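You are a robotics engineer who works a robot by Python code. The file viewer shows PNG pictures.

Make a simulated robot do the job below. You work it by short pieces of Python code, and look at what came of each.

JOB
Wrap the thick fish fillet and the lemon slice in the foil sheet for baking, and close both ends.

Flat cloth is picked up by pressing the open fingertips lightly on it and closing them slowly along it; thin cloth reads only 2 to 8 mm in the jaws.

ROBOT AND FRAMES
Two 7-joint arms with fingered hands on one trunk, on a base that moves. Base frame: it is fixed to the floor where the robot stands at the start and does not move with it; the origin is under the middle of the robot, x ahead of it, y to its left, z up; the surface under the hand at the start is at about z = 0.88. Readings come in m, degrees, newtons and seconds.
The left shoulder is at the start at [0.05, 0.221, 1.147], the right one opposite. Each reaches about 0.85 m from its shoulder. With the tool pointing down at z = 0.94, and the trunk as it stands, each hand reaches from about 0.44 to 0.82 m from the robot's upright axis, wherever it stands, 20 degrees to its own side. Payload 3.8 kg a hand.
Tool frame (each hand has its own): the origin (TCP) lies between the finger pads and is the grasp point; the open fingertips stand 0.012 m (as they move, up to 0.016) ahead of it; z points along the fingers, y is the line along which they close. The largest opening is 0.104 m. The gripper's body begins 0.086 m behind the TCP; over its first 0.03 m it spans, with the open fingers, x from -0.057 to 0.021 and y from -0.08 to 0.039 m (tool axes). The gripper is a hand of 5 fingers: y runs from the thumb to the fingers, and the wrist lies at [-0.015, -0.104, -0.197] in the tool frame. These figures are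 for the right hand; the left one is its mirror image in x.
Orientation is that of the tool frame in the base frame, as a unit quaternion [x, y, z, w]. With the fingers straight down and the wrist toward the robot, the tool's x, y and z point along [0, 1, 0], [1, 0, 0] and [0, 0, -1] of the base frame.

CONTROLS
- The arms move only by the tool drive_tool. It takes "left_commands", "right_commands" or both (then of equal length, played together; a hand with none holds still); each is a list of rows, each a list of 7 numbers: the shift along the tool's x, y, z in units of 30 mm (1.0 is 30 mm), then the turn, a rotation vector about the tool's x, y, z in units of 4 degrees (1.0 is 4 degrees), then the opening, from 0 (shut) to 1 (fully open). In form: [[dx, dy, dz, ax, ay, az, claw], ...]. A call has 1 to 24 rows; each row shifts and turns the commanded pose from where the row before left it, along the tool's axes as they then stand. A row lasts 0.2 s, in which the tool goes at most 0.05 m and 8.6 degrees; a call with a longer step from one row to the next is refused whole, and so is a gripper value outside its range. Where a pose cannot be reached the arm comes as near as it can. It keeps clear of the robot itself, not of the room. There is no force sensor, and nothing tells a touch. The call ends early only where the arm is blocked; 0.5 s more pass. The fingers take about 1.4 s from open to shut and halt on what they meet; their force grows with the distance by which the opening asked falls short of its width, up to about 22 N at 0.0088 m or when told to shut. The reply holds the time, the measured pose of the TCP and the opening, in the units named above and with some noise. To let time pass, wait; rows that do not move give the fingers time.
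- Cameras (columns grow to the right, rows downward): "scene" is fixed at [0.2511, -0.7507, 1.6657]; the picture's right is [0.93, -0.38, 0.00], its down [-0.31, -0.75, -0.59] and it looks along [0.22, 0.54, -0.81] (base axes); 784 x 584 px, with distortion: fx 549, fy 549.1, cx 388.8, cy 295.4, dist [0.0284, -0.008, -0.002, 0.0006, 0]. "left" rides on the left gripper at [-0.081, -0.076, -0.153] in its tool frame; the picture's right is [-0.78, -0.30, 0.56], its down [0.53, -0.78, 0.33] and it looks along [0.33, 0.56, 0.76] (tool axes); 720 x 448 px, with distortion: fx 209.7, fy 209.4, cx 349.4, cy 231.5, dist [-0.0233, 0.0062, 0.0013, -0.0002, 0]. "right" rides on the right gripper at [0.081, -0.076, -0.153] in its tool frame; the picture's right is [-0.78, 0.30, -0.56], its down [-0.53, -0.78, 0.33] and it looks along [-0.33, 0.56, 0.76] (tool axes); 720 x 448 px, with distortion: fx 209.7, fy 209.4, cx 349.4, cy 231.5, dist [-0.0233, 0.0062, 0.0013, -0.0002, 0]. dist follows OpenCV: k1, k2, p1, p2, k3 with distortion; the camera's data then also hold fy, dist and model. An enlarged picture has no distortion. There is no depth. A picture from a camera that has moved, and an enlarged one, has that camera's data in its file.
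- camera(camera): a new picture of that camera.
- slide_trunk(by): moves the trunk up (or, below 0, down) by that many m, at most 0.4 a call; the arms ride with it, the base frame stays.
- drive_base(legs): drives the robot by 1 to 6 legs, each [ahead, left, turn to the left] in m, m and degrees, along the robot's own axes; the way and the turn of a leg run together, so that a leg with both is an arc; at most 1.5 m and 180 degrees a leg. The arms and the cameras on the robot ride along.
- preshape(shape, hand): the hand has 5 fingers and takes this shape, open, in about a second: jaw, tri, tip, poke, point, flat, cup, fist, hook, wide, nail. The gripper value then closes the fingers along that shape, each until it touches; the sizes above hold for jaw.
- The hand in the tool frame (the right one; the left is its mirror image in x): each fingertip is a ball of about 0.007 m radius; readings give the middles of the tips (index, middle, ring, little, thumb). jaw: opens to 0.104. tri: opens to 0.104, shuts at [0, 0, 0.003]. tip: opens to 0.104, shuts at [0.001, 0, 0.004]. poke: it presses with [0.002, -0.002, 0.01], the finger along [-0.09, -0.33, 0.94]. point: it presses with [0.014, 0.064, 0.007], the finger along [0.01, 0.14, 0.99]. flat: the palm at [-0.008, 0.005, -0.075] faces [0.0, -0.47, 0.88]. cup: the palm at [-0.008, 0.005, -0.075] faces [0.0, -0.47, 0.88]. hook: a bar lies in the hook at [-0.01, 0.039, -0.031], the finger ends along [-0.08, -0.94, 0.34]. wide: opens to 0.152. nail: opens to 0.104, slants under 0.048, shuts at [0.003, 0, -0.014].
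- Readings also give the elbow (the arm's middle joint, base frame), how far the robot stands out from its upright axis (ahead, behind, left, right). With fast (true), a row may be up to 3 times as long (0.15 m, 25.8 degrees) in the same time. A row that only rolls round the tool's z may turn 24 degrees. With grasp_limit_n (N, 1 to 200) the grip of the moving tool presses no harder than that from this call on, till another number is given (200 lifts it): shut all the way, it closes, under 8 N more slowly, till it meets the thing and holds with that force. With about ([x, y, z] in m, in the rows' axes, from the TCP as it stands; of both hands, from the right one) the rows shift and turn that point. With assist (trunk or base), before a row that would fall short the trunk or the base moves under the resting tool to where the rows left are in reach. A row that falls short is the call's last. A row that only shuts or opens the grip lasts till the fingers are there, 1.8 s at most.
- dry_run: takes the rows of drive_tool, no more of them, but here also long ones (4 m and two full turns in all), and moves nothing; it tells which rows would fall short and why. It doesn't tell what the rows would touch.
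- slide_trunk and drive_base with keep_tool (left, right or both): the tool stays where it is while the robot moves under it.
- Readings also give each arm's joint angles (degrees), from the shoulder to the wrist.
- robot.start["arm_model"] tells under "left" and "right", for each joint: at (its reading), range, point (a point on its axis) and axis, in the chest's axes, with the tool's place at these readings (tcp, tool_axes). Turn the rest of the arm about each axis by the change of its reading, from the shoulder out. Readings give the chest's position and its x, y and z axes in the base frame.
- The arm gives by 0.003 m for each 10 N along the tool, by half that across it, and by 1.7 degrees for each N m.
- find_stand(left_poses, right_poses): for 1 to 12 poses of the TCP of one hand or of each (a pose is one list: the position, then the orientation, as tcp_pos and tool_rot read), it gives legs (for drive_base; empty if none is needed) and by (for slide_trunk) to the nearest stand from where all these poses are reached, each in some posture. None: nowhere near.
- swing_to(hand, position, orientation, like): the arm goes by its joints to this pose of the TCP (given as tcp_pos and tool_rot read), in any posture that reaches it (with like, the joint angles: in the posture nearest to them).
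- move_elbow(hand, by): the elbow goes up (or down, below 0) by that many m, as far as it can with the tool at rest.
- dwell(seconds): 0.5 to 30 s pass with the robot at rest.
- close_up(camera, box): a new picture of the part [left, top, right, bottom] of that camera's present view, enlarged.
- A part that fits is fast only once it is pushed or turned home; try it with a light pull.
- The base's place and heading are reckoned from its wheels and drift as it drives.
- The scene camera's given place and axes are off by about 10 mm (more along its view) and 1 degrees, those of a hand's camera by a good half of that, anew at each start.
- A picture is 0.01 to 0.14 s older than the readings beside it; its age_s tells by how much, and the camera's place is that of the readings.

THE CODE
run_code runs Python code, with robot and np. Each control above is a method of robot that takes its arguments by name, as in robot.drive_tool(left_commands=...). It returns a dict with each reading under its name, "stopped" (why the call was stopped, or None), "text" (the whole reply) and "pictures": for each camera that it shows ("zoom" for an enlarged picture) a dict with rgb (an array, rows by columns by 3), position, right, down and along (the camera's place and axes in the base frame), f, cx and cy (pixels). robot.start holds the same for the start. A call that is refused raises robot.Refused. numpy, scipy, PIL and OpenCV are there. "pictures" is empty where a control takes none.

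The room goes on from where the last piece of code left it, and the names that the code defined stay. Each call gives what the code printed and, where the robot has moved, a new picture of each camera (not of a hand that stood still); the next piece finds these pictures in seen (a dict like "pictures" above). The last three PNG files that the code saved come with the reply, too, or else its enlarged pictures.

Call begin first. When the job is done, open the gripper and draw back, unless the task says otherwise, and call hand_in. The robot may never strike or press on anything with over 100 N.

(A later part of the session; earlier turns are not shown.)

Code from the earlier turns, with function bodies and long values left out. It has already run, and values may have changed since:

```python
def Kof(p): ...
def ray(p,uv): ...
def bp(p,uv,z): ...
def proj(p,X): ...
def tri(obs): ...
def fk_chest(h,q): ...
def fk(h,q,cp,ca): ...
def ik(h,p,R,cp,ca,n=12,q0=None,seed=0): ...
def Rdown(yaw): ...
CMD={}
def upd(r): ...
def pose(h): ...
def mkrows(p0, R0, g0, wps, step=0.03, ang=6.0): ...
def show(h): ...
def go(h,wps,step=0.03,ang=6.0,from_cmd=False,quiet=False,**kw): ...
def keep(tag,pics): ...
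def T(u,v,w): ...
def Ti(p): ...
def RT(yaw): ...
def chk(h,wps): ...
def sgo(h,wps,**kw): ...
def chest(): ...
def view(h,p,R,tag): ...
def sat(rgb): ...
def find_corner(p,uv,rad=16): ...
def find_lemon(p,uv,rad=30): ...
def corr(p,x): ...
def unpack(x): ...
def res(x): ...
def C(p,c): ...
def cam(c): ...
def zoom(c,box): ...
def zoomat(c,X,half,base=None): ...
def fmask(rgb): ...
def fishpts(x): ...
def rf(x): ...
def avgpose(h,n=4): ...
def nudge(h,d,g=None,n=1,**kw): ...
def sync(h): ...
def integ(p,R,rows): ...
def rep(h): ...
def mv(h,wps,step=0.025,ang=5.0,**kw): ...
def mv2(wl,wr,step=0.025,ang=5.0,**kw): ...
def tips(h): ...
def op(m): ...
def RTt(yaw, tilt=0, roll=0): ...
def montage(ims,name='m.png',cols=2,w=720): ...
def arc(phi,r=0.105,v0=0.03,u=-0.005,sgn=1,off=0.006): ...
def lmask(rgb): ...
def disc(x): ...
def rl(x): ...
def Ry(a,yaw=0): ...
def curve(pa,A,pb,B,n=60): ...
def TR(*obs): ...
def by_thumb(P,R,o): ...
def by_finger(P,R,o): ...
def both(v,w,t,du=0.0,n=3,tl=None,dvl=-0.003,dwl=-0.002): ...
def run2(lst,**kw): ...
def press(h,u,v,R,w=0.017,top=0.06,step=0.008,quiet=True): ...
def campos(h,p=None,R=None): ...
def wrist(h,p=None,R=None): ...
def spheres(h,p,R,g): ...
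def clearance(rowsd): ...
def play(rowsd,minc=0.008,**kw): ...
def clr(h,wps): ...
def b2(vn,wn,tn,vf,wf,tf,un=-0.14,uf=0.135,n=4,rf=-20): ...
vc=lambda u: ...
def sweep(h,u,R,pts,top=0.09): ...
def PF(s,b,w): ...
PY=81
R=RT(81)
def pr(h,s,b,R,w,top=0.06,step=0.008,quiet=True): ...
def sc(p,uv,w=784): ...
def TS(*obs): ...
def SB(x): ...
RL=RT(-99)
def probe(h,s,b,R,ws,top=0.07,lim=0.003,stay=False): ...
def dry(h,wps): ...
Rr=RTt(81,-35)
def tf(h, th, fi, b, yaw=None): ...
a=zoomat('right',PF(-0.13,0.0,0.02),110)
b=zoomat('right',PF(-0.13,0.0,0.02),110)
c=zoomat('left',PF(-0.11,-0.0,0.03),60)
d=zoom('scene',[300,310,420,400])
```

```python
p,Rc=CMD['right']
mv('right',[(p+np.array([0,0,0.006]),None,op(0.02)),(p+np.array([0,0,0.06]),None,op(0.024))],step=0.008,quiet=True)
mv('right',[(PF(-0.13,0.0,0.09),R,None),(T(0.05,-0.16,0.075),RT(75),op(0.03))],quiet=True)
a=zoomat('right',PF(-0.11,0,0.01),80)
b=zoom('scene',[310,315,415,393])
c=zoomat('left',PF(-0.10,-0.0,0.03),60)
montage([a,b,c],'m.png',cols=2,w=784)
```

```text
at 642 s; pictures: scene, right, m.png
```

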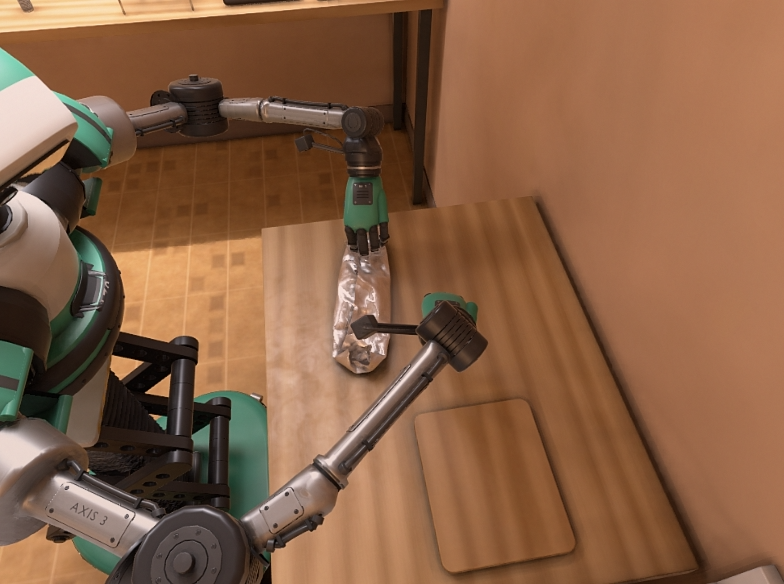

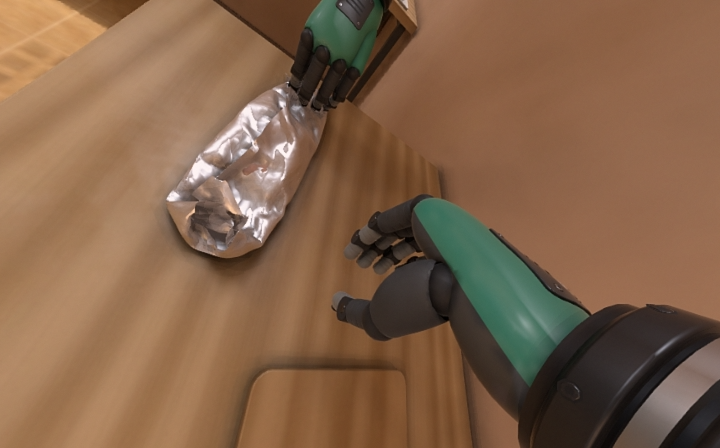

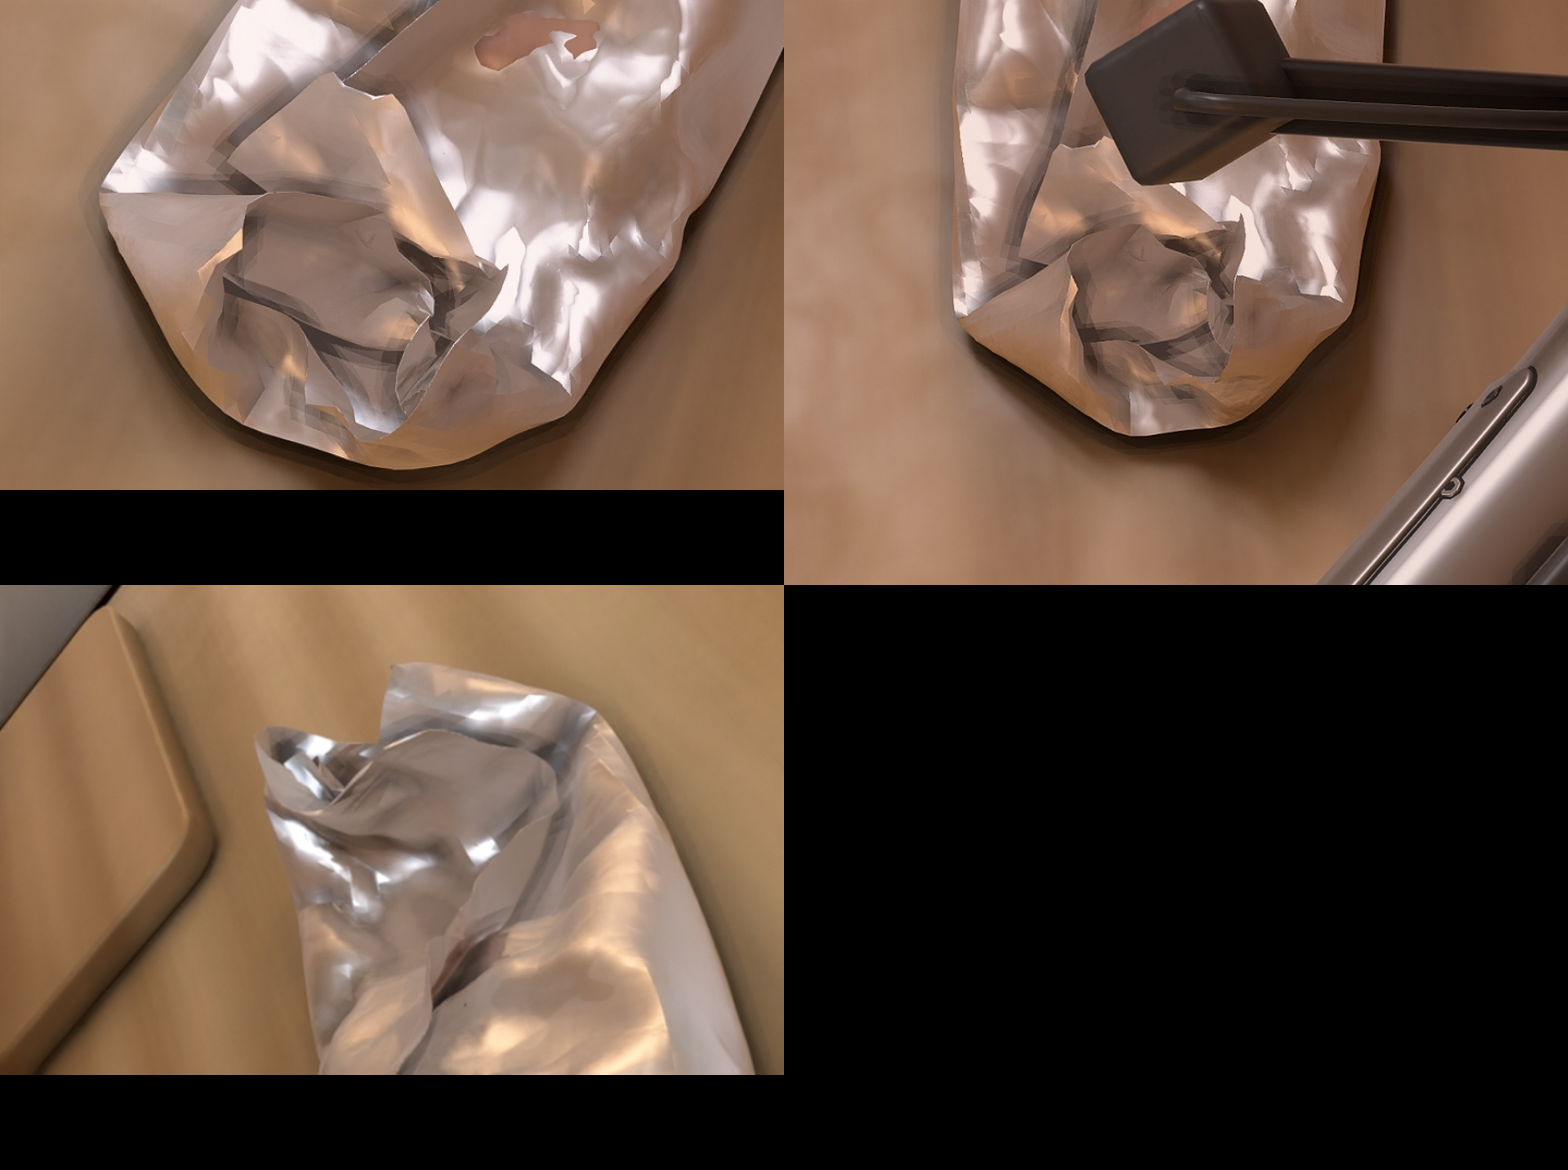

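```python
for n,obs in [('rim',[(a,(405,468)),(b,(410,428))]),('rim2',[(a,(245,425)),(b,(343,434))]),('near top',[(a,(245,197)),(b,(288,255)),(c,(393,80))]),('far top',[(a,(508,267)),(b,(457,215))]),('flap',[(a,(335,72)),(b,(274,145))]),('near hinge',[(a,(100,195)),(b,(175,320)),(c,(598,125))]),('far hinge',[(a,(572,405)),(b,(567,312))]),('bottom edge',[(a,(225,277)),(b,(300,342))]),('far loop',[(a,(403,412)),(b,(435,378))])]:
    x=TS(*obs);print(n,x,SB(x))
```

```text
rim [-0.0498 -0.1571  0.0152  0.0072] [-0.1518 -0.0141  0.0152  0.0072]
rim2 [-0.0697 -0.1547  0.011   0.0016] [-0.1525  0.0059  0.011   0.0016]
near top [-0.0783 -0.1285  0.0444  0.0007] [-0.128   0.0185  0.0444  0.0007]
far top [-0.0408 -0.1302  0.0542  0.001 ] [-0.1238 -0.0188  0.0542  0.001 ]
flap [-0.0773 -0.0904  0.0276  0.0006] [-0.0902  0.0235  0.0276  0.0006]
near hinge [-0.1041 -0.1197  0.0079  0.0017] [-0.1233  0.0454  0.0079  0.0017]
far hinge [-0.02   -0.1406  0.0258  0.0005] [-0.1308 -0.041   0.0258  0.0005]
bottom edge [-0.0785 -0.1337  0.0187  0.0011] [-0.1331  0.0179  0.0187  0.0011]
far loop [-0.0481 -0.1474  0.0171  0.002 ] [-0.1419 -0.0143  0.0171  0.002 ]
at 642 s; pictures: none, as the robot has not moved
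```

```python
mv('right',[(PF(-0.19,-0.02,0.08),R,0.0),(PF(-0.185,0.010,0.05),R,0.0),(PF(-0.18,0.010,0.033),R,0.0)],quiet=True)
a=zoomat('right',PF(-0.13,0.0,0.02),120)
mv('right',[(PF(-0.14,0.010,0.033),R,0.0)],step=0.006,quiet=True)
b=zoomat('right',PF(-0.13,0.0,0.02),120)
c=zoomat('left',PF(-0.11,-0.0,0.03),60)
montage([a,b,c],'m.png',cols=2,w=784)
```

```text
at 646 s; pictures: scene, right, m.png
```

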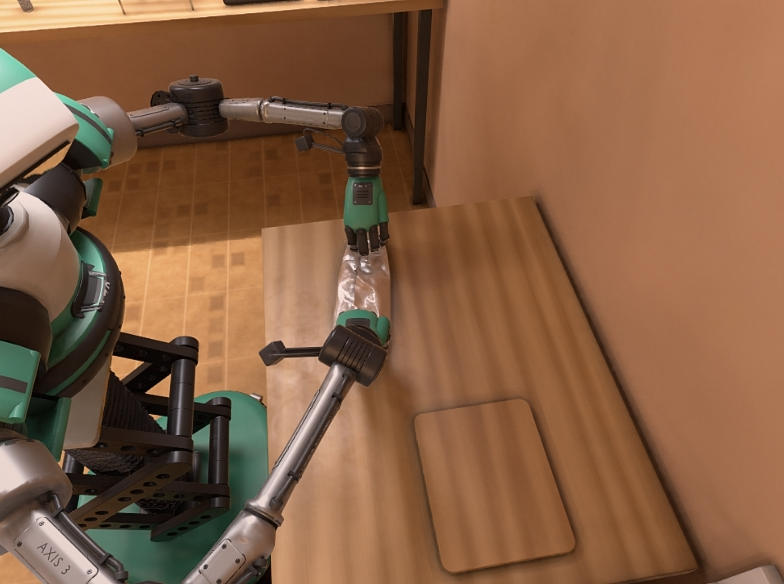

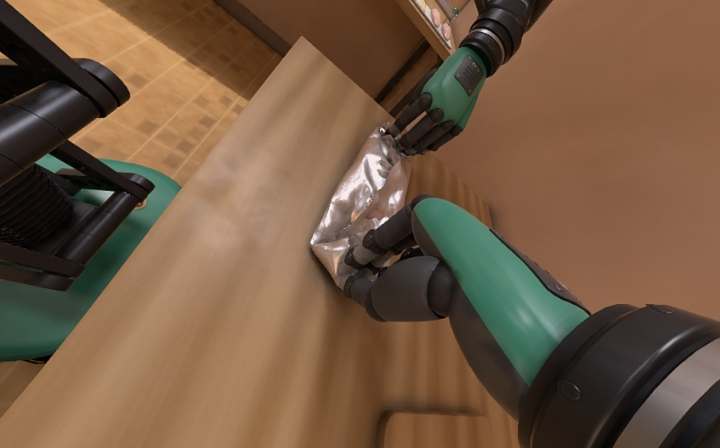

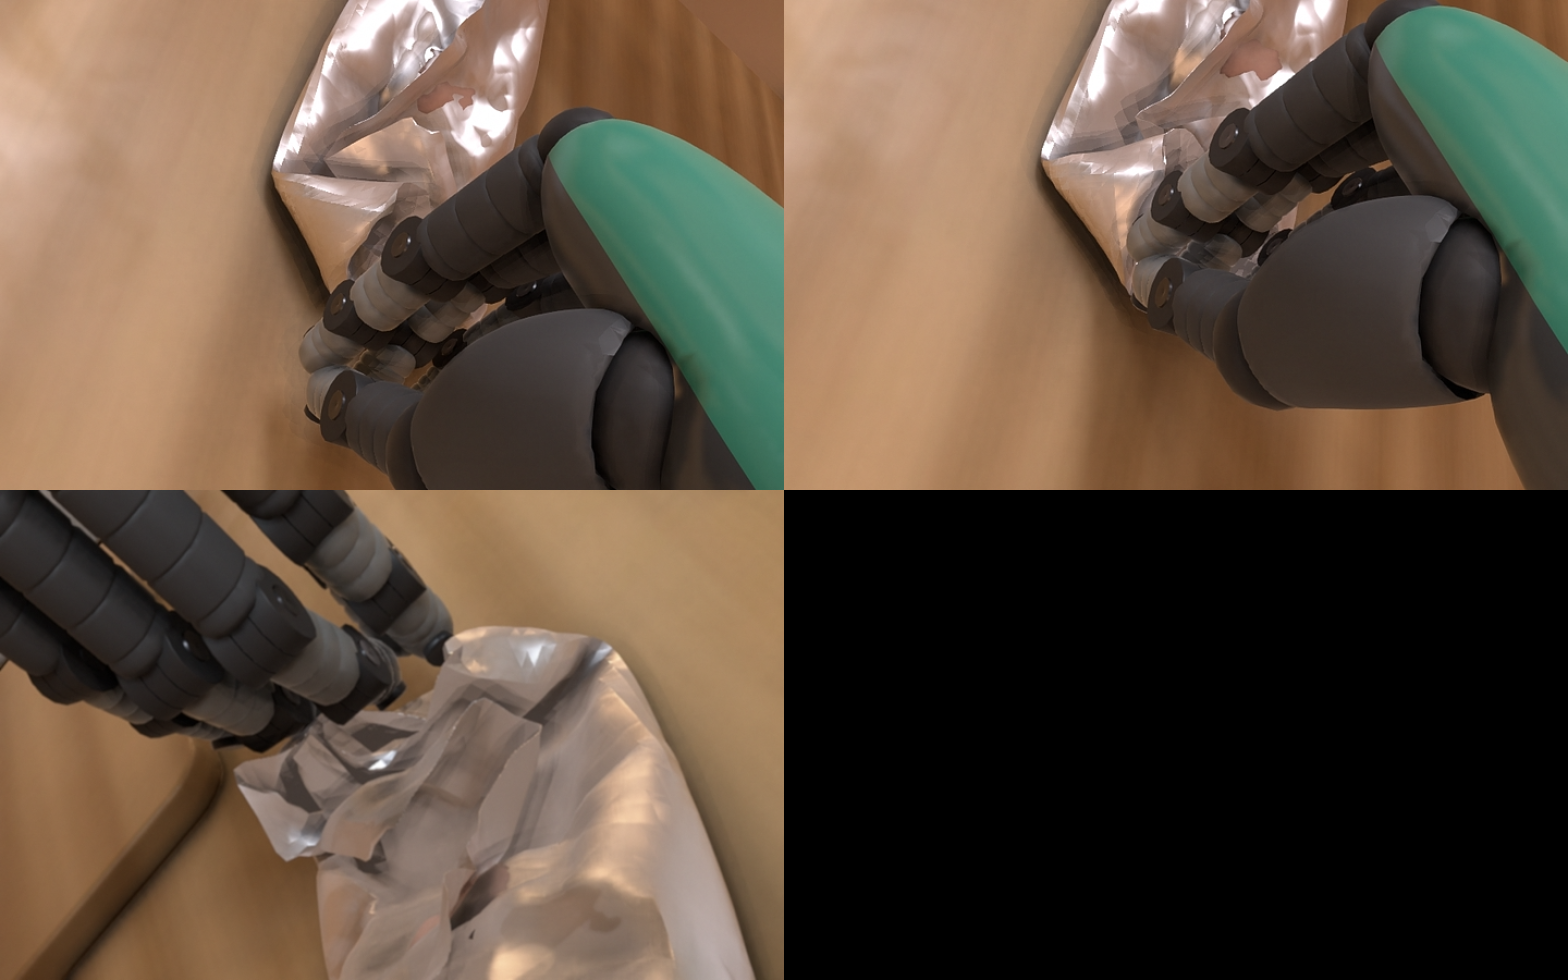

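```python
mv('right',[(PF(-0.120,0.010,0.031),R,0.0),(PF(-0.116,0.010,0.020),R,0.0),(None,None,None,1)],step=0.005)
a=zoomat('right',PF(-0.12,0.0,0.02),120)
c=zoomat('left',PF(-0.11,-0.0,0.03),60)
mv('right',[(PF(-0.116,0.010,0.07),R,0.0)],step=0.01,quiet=True)
mv('right',[(T(0.05,-0.21,0.075),RT(75),None)],quiet=True)
b=zoomat('right',PF(-0.11,0,0.01),80)
d=zoom('scene',[310,315,415,393])
montage([a,c,b,d],'m.png',cols=2,w=784)
```

```text
right tcp [-0.0666 -0.1191  0.0207] err mm [ 1.4 -1.1  0.7] deg 0.3 open 0.0 q [90, 49, -87, 108, 100, -54, -28] t 648.3
at 651 s; pictures: scene, right, m.png
```

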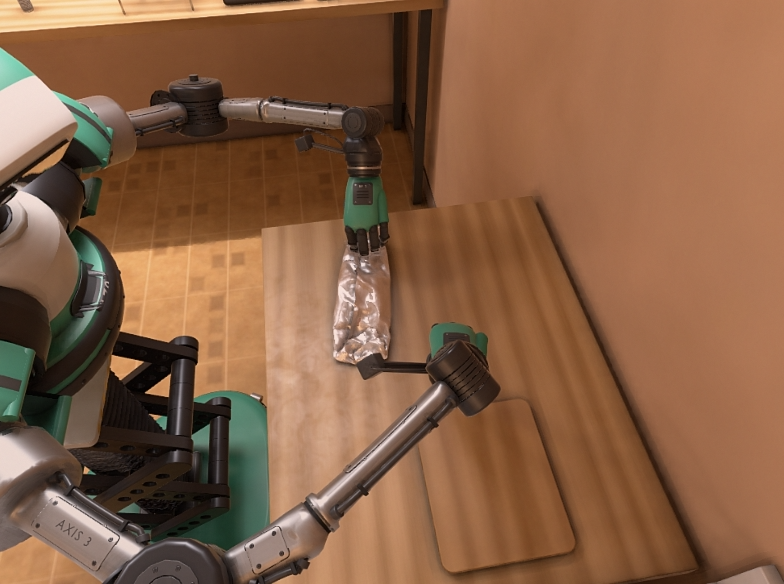

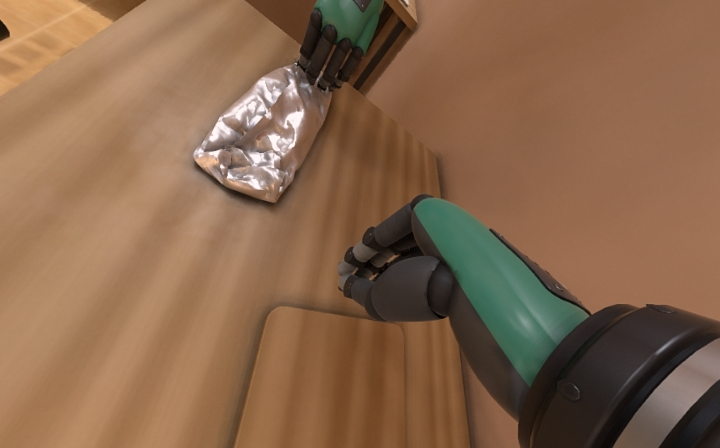

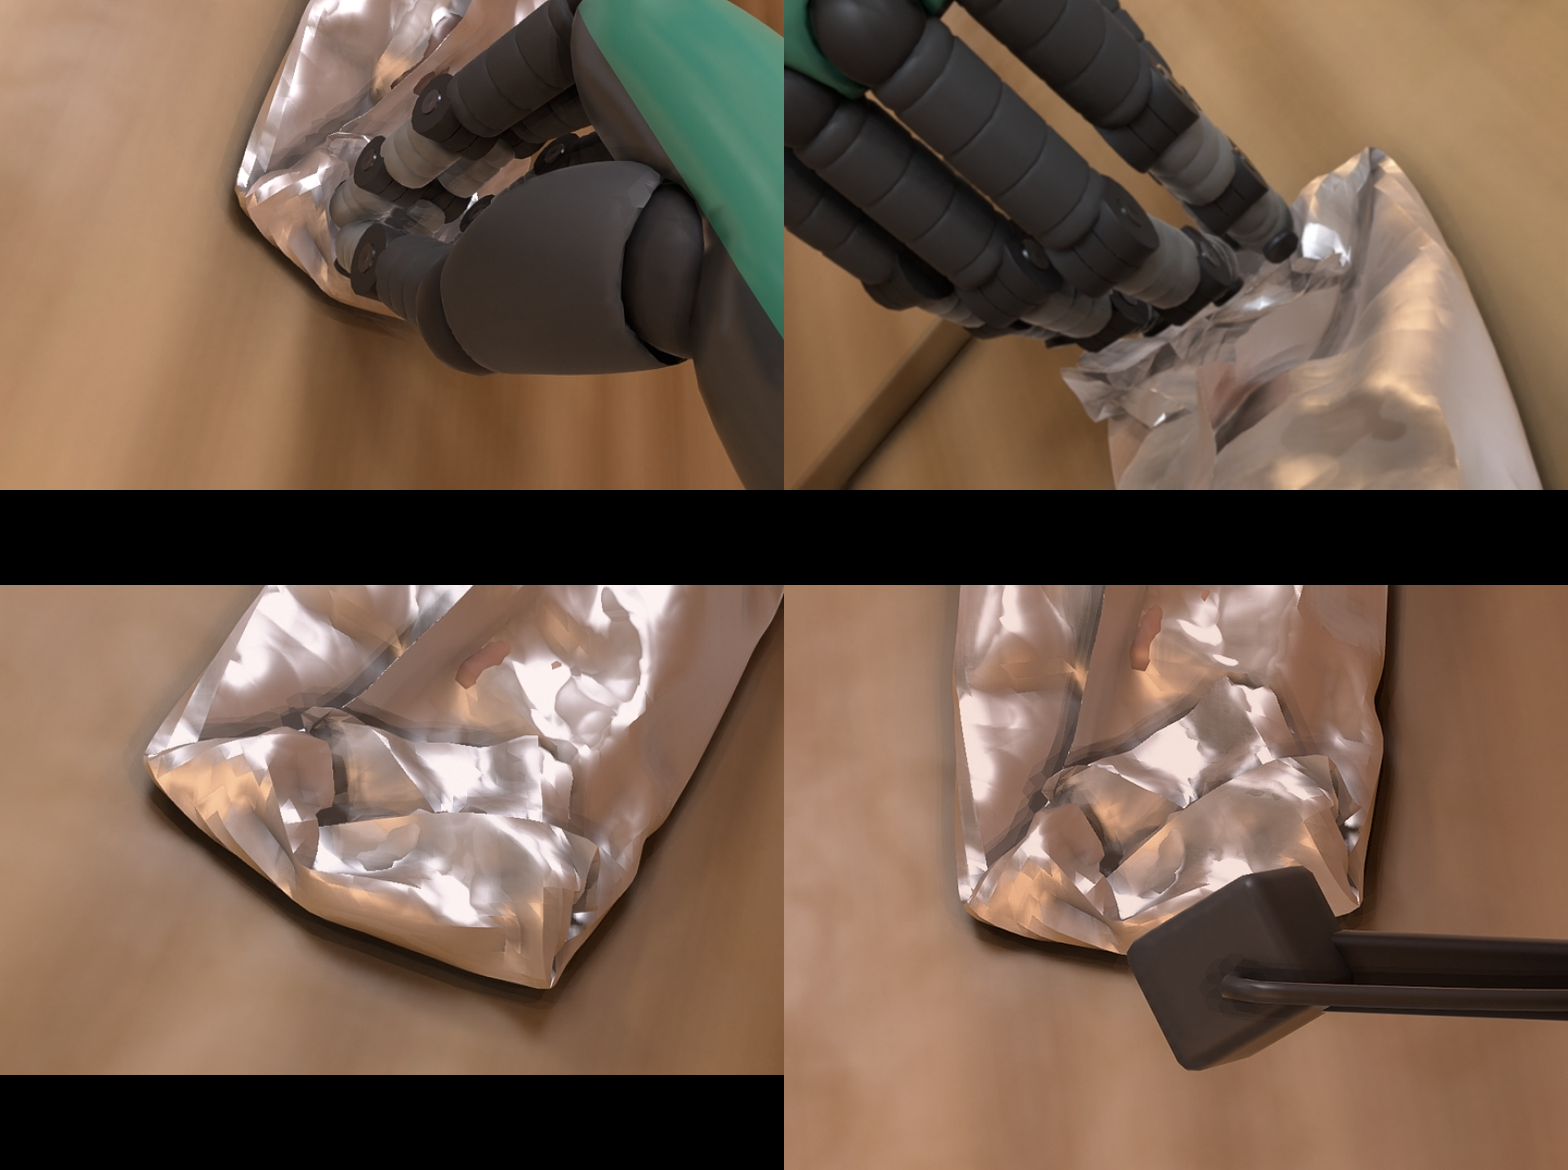

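```python
mv('right',[(PF(-0.13,-0.03,0.07),R,0.0)],quiet=True)
print(pr('right',-0.118,-0.010,R,0.0175,top=0.06))
print(pr('right',-0.118,0.034,R,0.0165,top=0.06))
print(pr('right',-0.100,0.006,R,0.020,top=0.06))
mv('right',[(T(0.06,-0.15,0.075),RT(75),None)],quiet=True)
b=zoomat('right',PF(-0.10,0,0.01),90)
d=zoom('scene',[310,305,415,383])
c=zoomat('left',PF(-0.09,-0.0,0.03),60)
montage([b,d,c],'m.png',cols=2,w=784)
```

```text
[-0.0476 -0.1233  0.0196]
[-0.0912 -0.1167  0.0178]
[-0.0594 -0.103   0.0219]
at 665 s; pictures: scene, right, m.png
```

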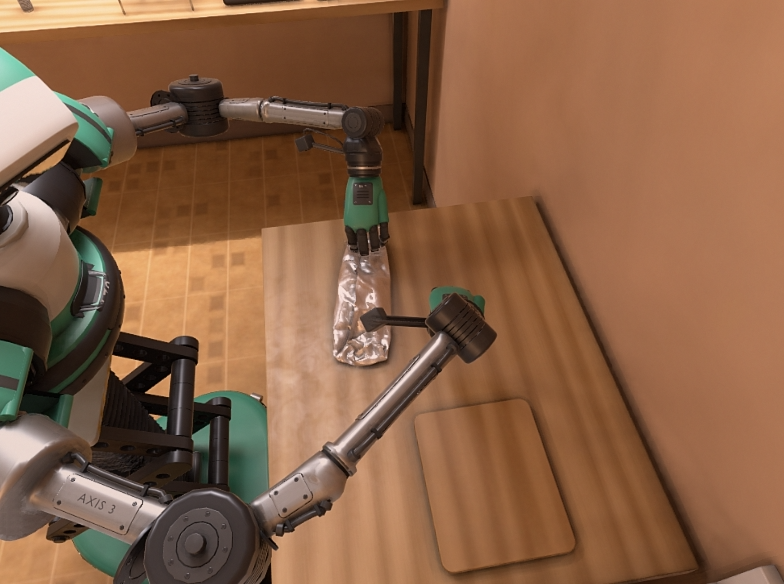

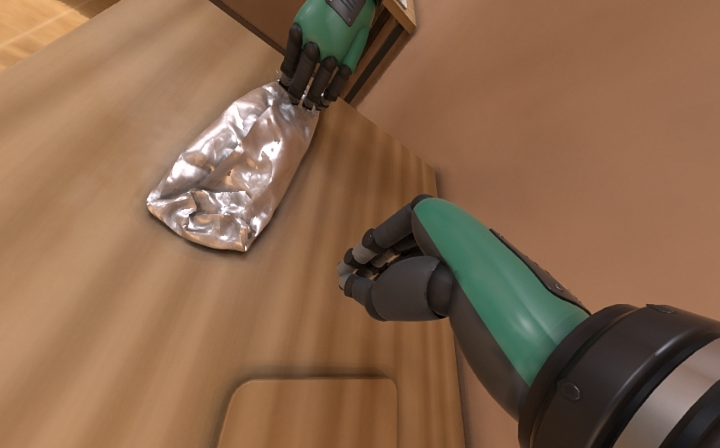

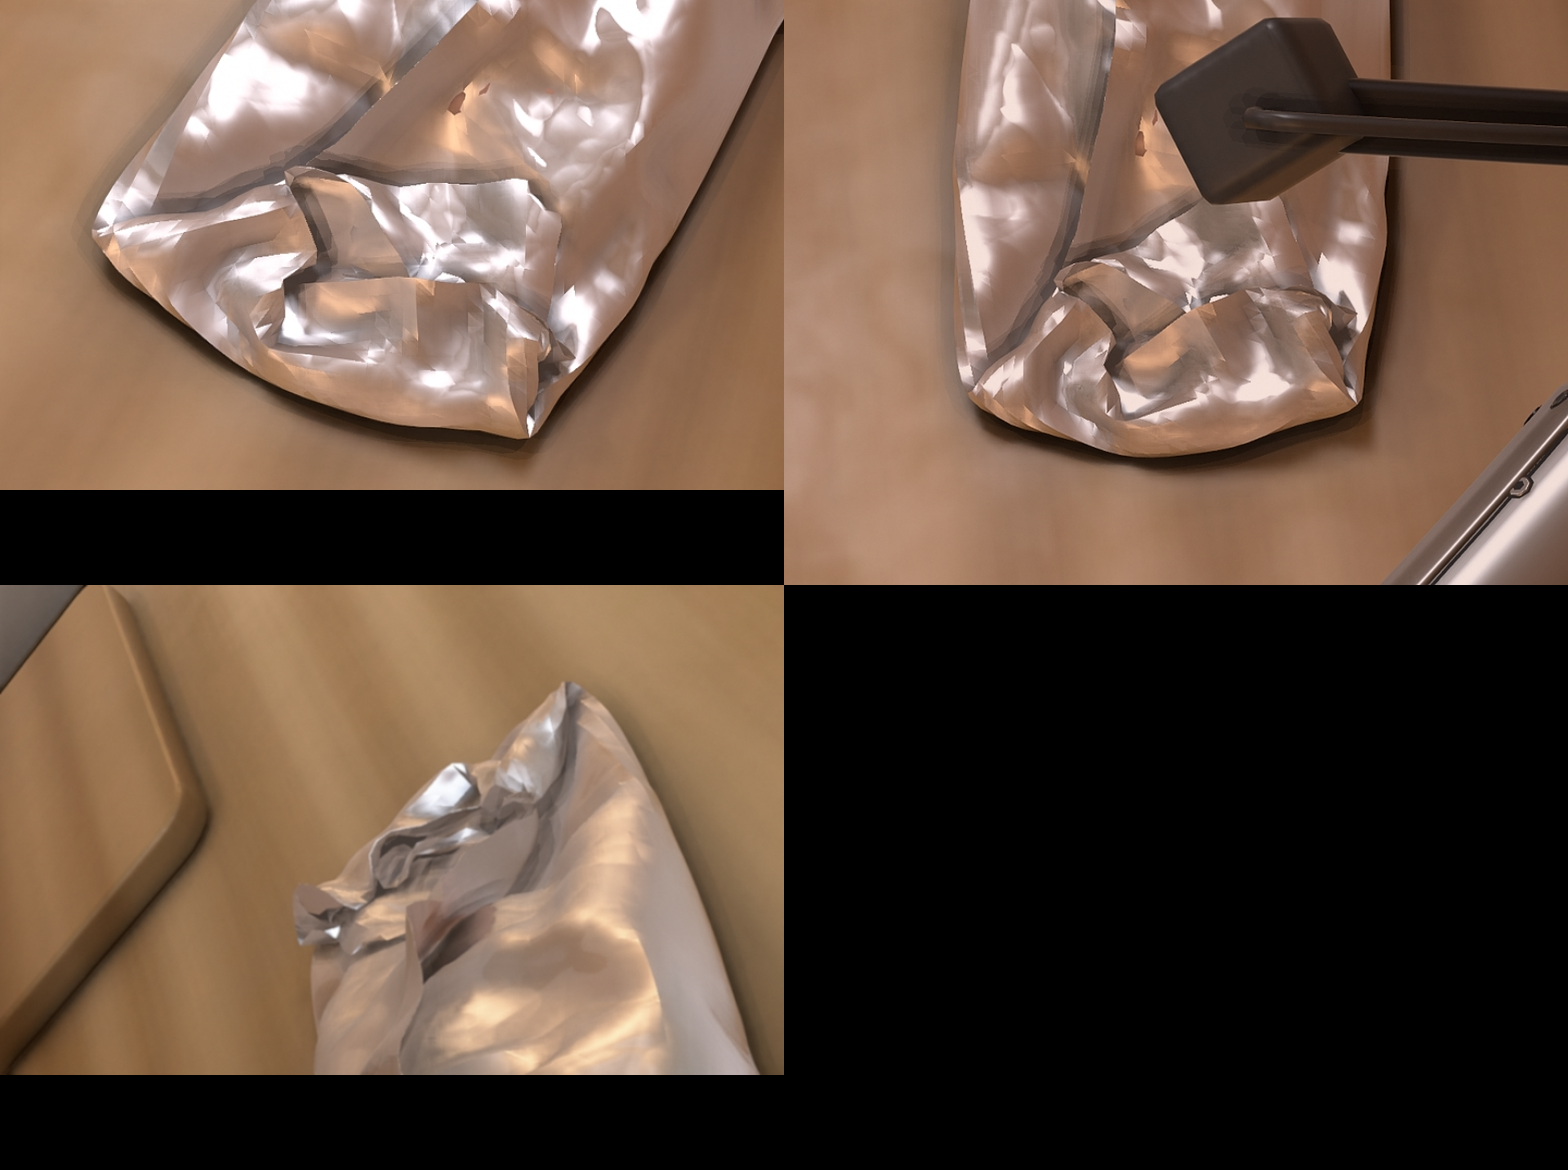

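```python
mv('left',[(PF(0.11,0.008,0.07),RL,0.0)],step=0.012,quiet=True)
mv('left',[(T(0.06,0.19,0.075),RT(-85),op(0.03))],quiet=True)
mv('right',[(PF(-0.112,0.008,0.065),R,0.0)],quiet=True)
mv('right',[(PF(-0.112,0.008,0.0165),R,0.0),(None,None,None,1)],step=0.008)
a=zoomat('left',PF(0.14,0,0.01),60)
b=zoom('scene',[325,215,405,275])
c=zoomat('right',PF(0.13,0.0,0.02),45)
montage([a,b,c],'m.png',cols=2,w=784)
```

```text
right tcp [-0.0646 -0.1147  0.019 ] err mm [ 0.8 -0.3  2.5] deg 0.3 open 0.0 q [89, 48, -86, 107, 100, -55, -28] t 670.8
at 671 s; pictures: scene, right, left, m.png
```

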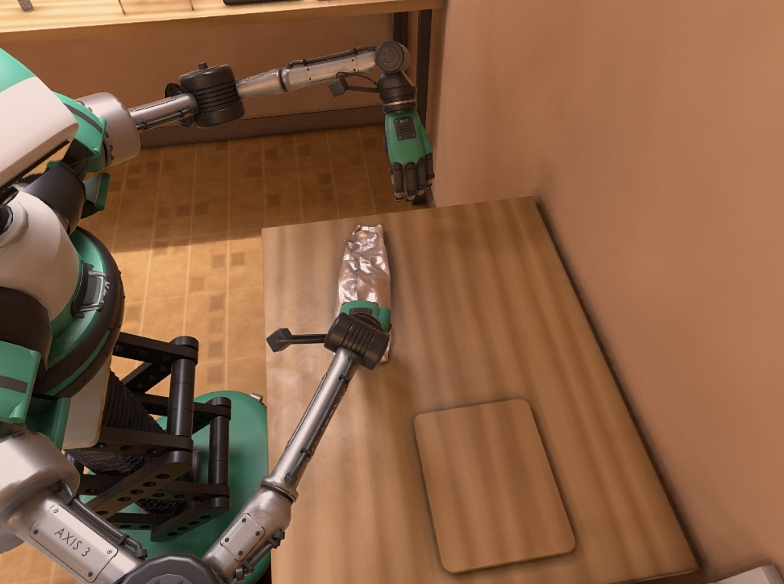

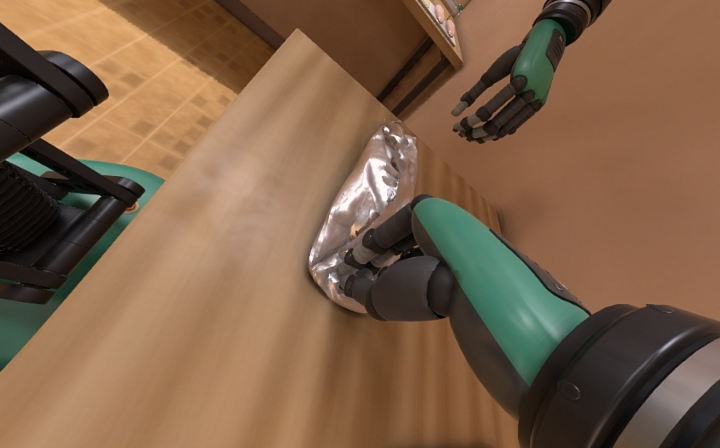

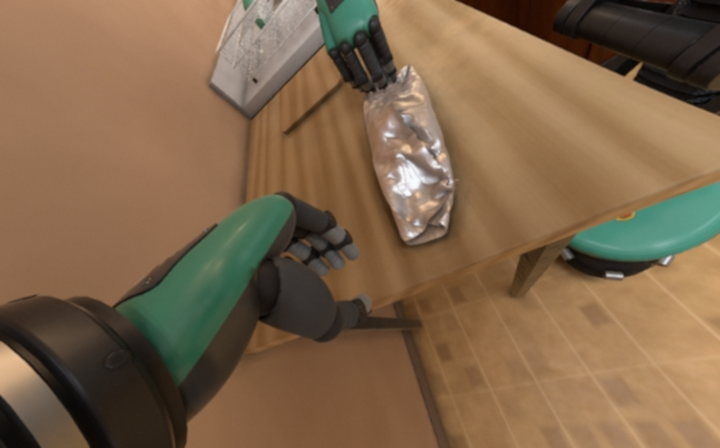

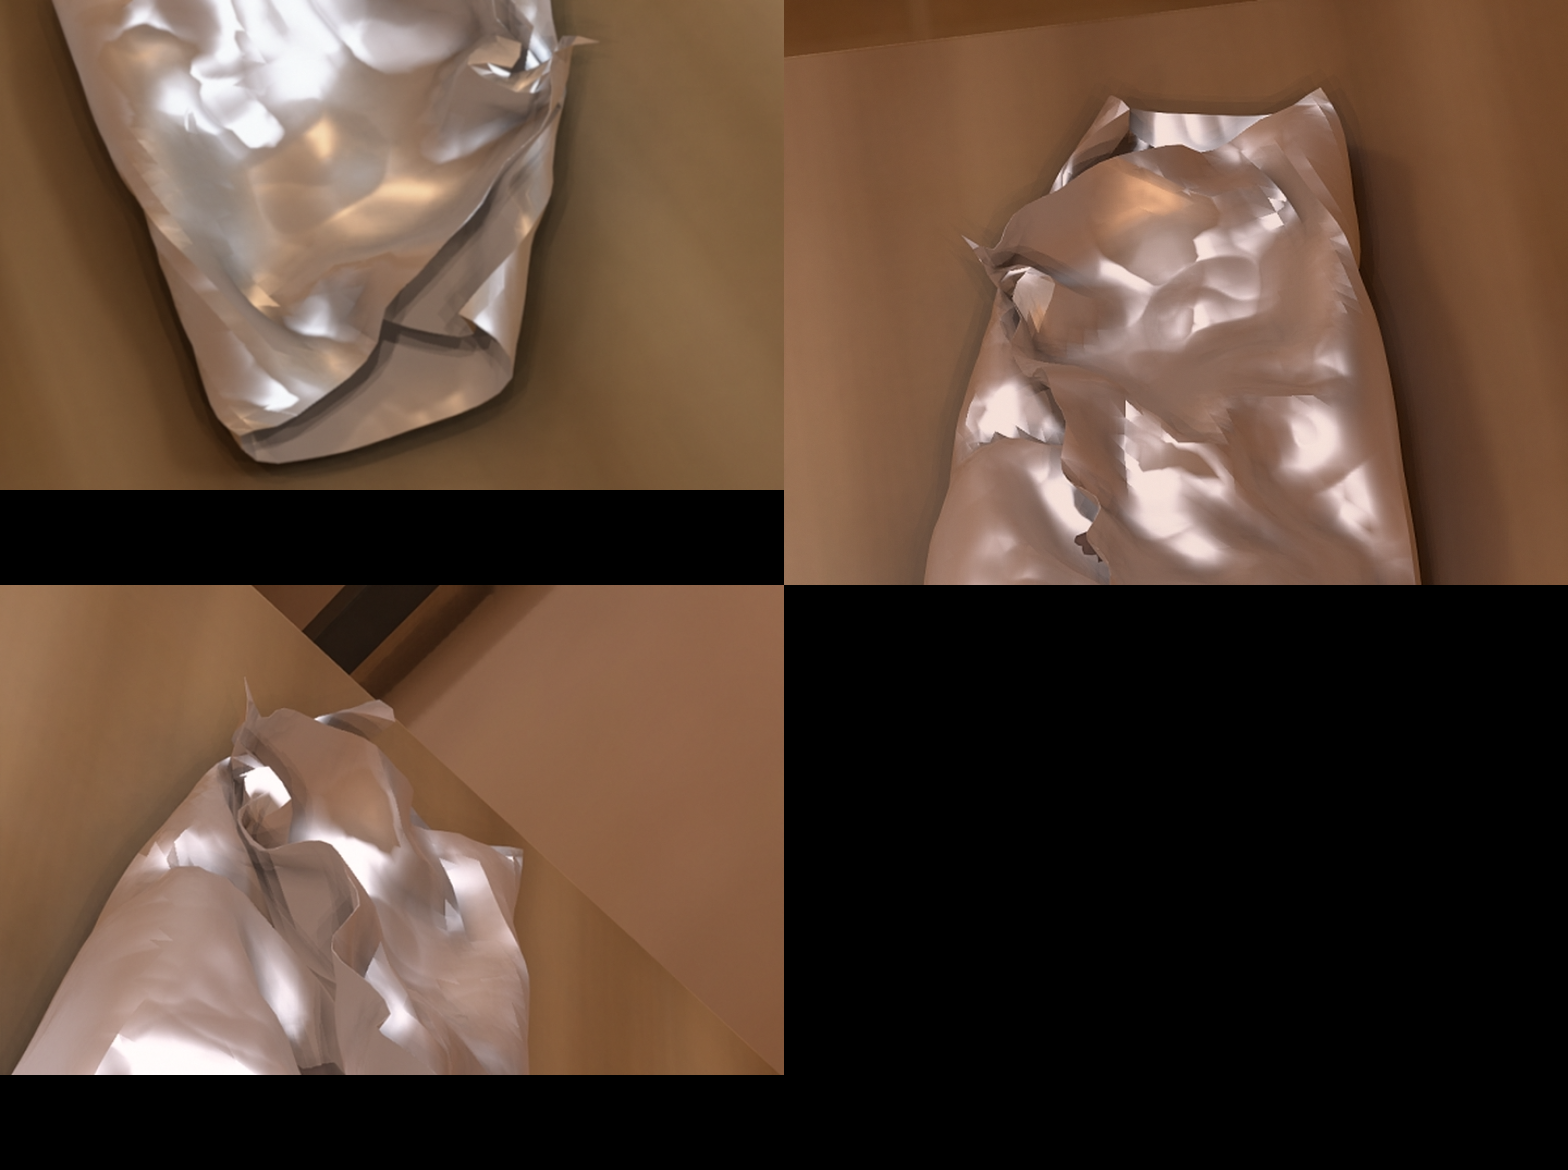

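```python
for n,obs in [('far corner',[(a,(240,432)),(b,(537,88)),(c,(522,265))]),('near corner',[(a,(513,362)),(b,(345,105)),(c,(395,130))]),('near top',[(a,(470,318)),(b,(328,96)),(c,(380,115))]),('tip',[(a,(598,42)),(b,(177,233)),(c,(245,92))]),('edge mid',[(a,(385,308)),(b,(390,146))])]:
    x=TS(*obs);print(n,x,SB(x))
A=[sc(a,p) for p in [(480,402),(430,420),(380,437),(330,453)]];B=[sc(b,p) for p in [(346,110),(400,112),(450,114),(490,116),(520,116)]]
for x in curve(a,A,b,B): print(SB(x))
Rl=RTt(-99,-35)
print(dry('left',[by_thumb(PF(0.205,-0.015,0.05),Rl,0.06),by_thumb(PF(0.195,-0.015,0.008),Rl,0.06),by_thumb(PF(0.155,-0.0,0.008),Rl,0.06)]))
```

```text
far corner [0.0155 0.1552 0.0179 0.0005] [ 0.1669 -0.0298  0.0179  0.0005]
near corner [-0.023   0.1618  0.0155  0.0036] [0.1674 0.0093 0.0155 0.0036]
near top [-0.0254  0.1569  0.0203  0.0016] [0.1622 0.0109 0.0203 0.0016]
tip [-0.0593  0.1246  0.0223  0.0007] [0.125  0.0393 0.0223 0.0007]
edge mid [-0.0146  0.1462  0.0163  0.0011] [ 0.1533 -0.0014  0.0163  0.0011]
[0.1705 0.0058 0.008  0.    ]
[ 0.1707 -0.0023  0.0074  0.    ]
[ 0.1707 -0.0105  0.0068  0.    ]
[ 0.1706 -0.0191  0.0062  0.    ]
(6, 'every row is in reach\nleft fingertips at the last pose, as now bent (base frame): [[0.473, -0.103, 0.918], [0.488, -0.11, 0.918], [0.505, -0.114, 0.921], [0.521, -0.115, 0.932], [0.493, -0.071, 0.893]]')
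at 671 s; pictures: scene
```

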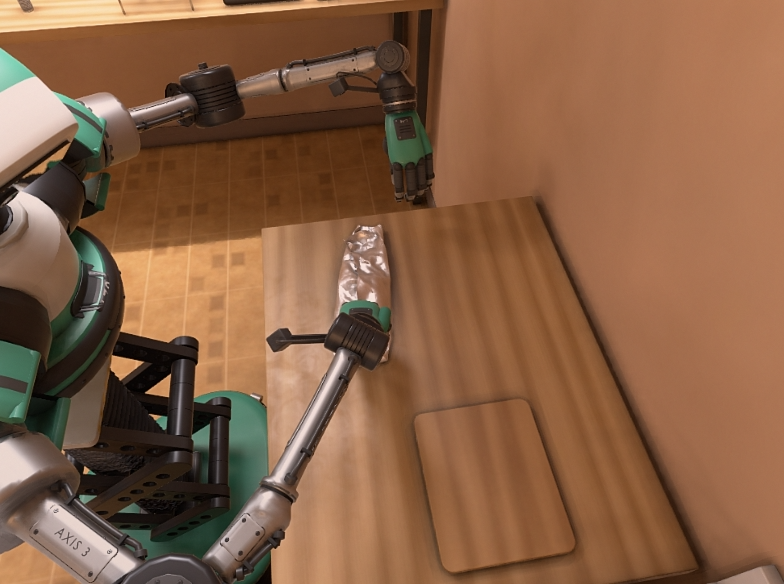

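```python
for p in [(300,2),(100,45),(784-784+10,55)]: pass
print([Ti(bp(b,sc(b,p),0.88)) for p in [(10,54),(230,28),(460,2)]])
mv('right',[(PF(-0.112,0.008,0.065),R,0.0)],step=0.012,quiet=True)
mv('left',[(PF(0.112,0.004,0.07),RL,0.0)],quiet=True)
mv('left',[(PF(0.112,0.004,0.017),RL,0.0),(None,None,None,1)],step=0.008)
mv('left',[(PF(0.142,0.004,0.017),RL,0.0),(None,None,None,1)],step=0.005)
a=zoomat('left',PF(0.15,0,0.01),120)
b=zoom('scene',[260,190,490,380])
montage([a,b],'m.png',cols=2,w=784)
```

```text
[array([[-0.087 ,  0.1994,  0.    ]]), array([[-0.042 ,  0.1993,  0.    ]]), array([[0.0054, 0.1989, 0.    ]])]
left tcp [-0.0278  0.1104  0.0124] err mm [-1.4  4.1 -4.6] deg 0.3 open 0.0 q [67, 49, -55, 89, 103, -84, -66] t 675.5
left tcp [-0.0241  0.1388  0.015 ] err mm [-2.4  3.  -2. ] deg 0.3 open 0.0 q [67, 51, -54, 86, 104, -86, -70] t 677.0
at 677 s; pictures: scene, right, left, m.png
```

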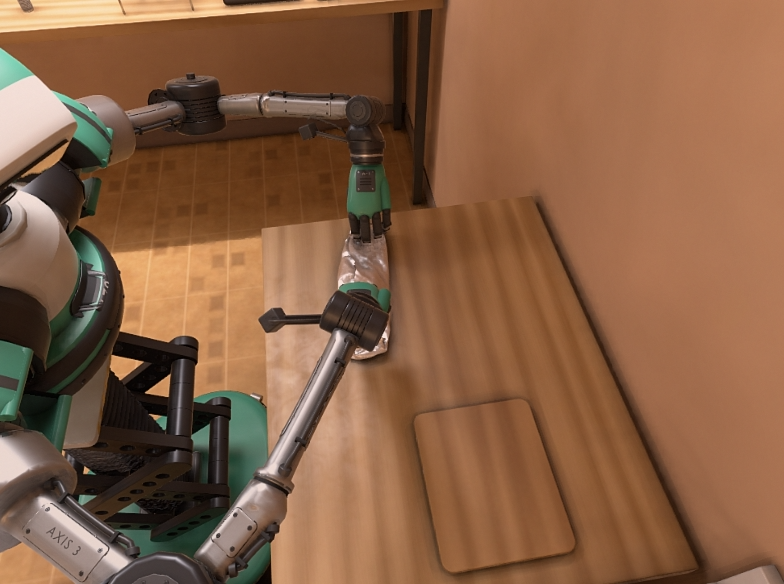

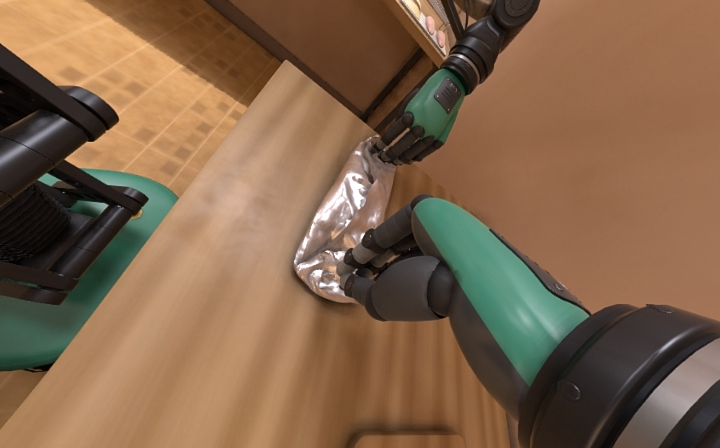

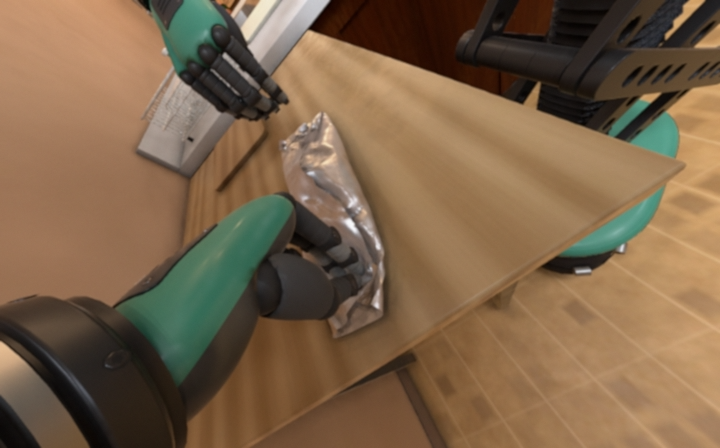

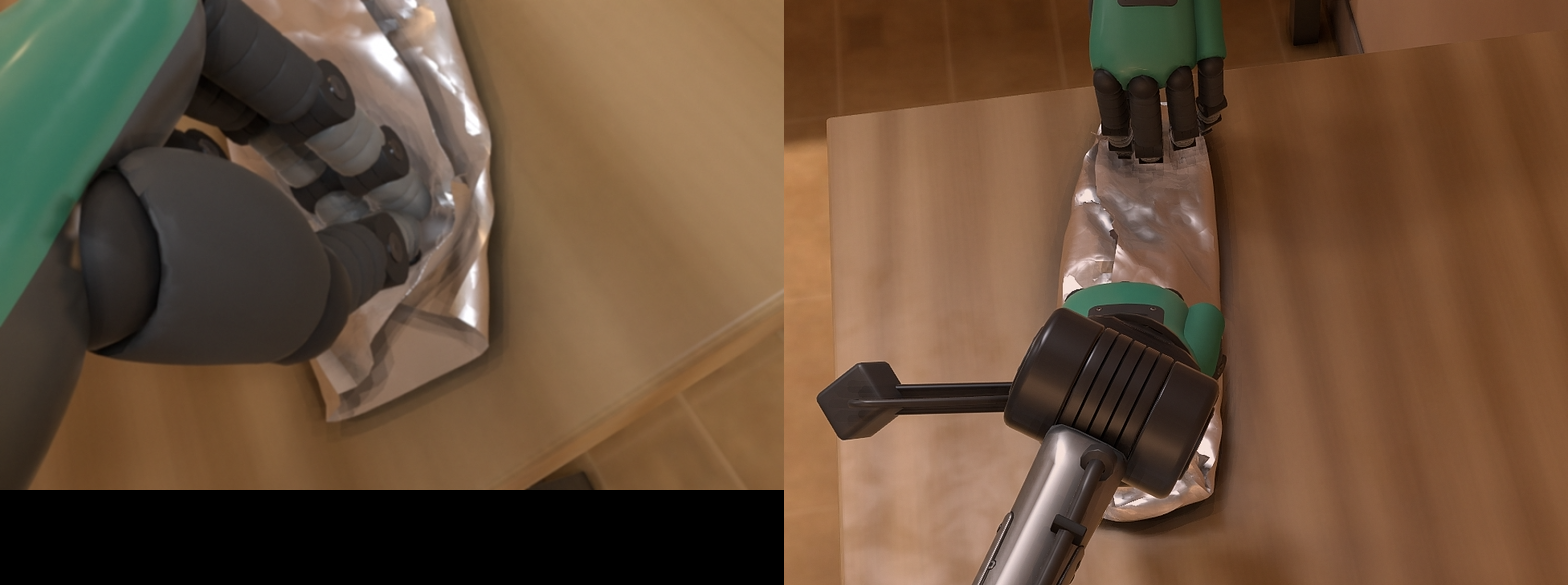

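```python
mv('left',[(PF(0.142,0.004,0.045),RL,0.0),(PF(0.124,0.004,0.045),RL,0.0)],step=0.012,quiet=True)
mv('left',[(PF(0.124,0.004,0.0135),RL,0.0),(None,None,None,1)],step=0.006)
a=zoomat('left',PF(0.15,0,0.01),120)
mv('left',[(PF(0.150,0.004,0.0135),RL,0.0),(None,None,None,1)],step=0.004)
b=zoomat('left',PF(0.175,0,0.01),120)
c=zoom('scene',[260,190,490,380])
montage([a,b,c],'m.png',cols=2,w=784)
```

```text
left tcp [-0.0245  0.1207  0.0116] err mm [ 0.   2.6 -1.9] deg 0.3 open 0.0 q [66, 49, -54, 87, 103, -85, -68] t 679.9
left tcp [-0.0215  0.1456  0.0121] err mm [-1.   1.9 -1.4] deg 0.4 open 0.0 q [66, 51, -53, 85, 104, -86, -71] t 681.7
at 682 s; pictures: scene, left, m.png
```

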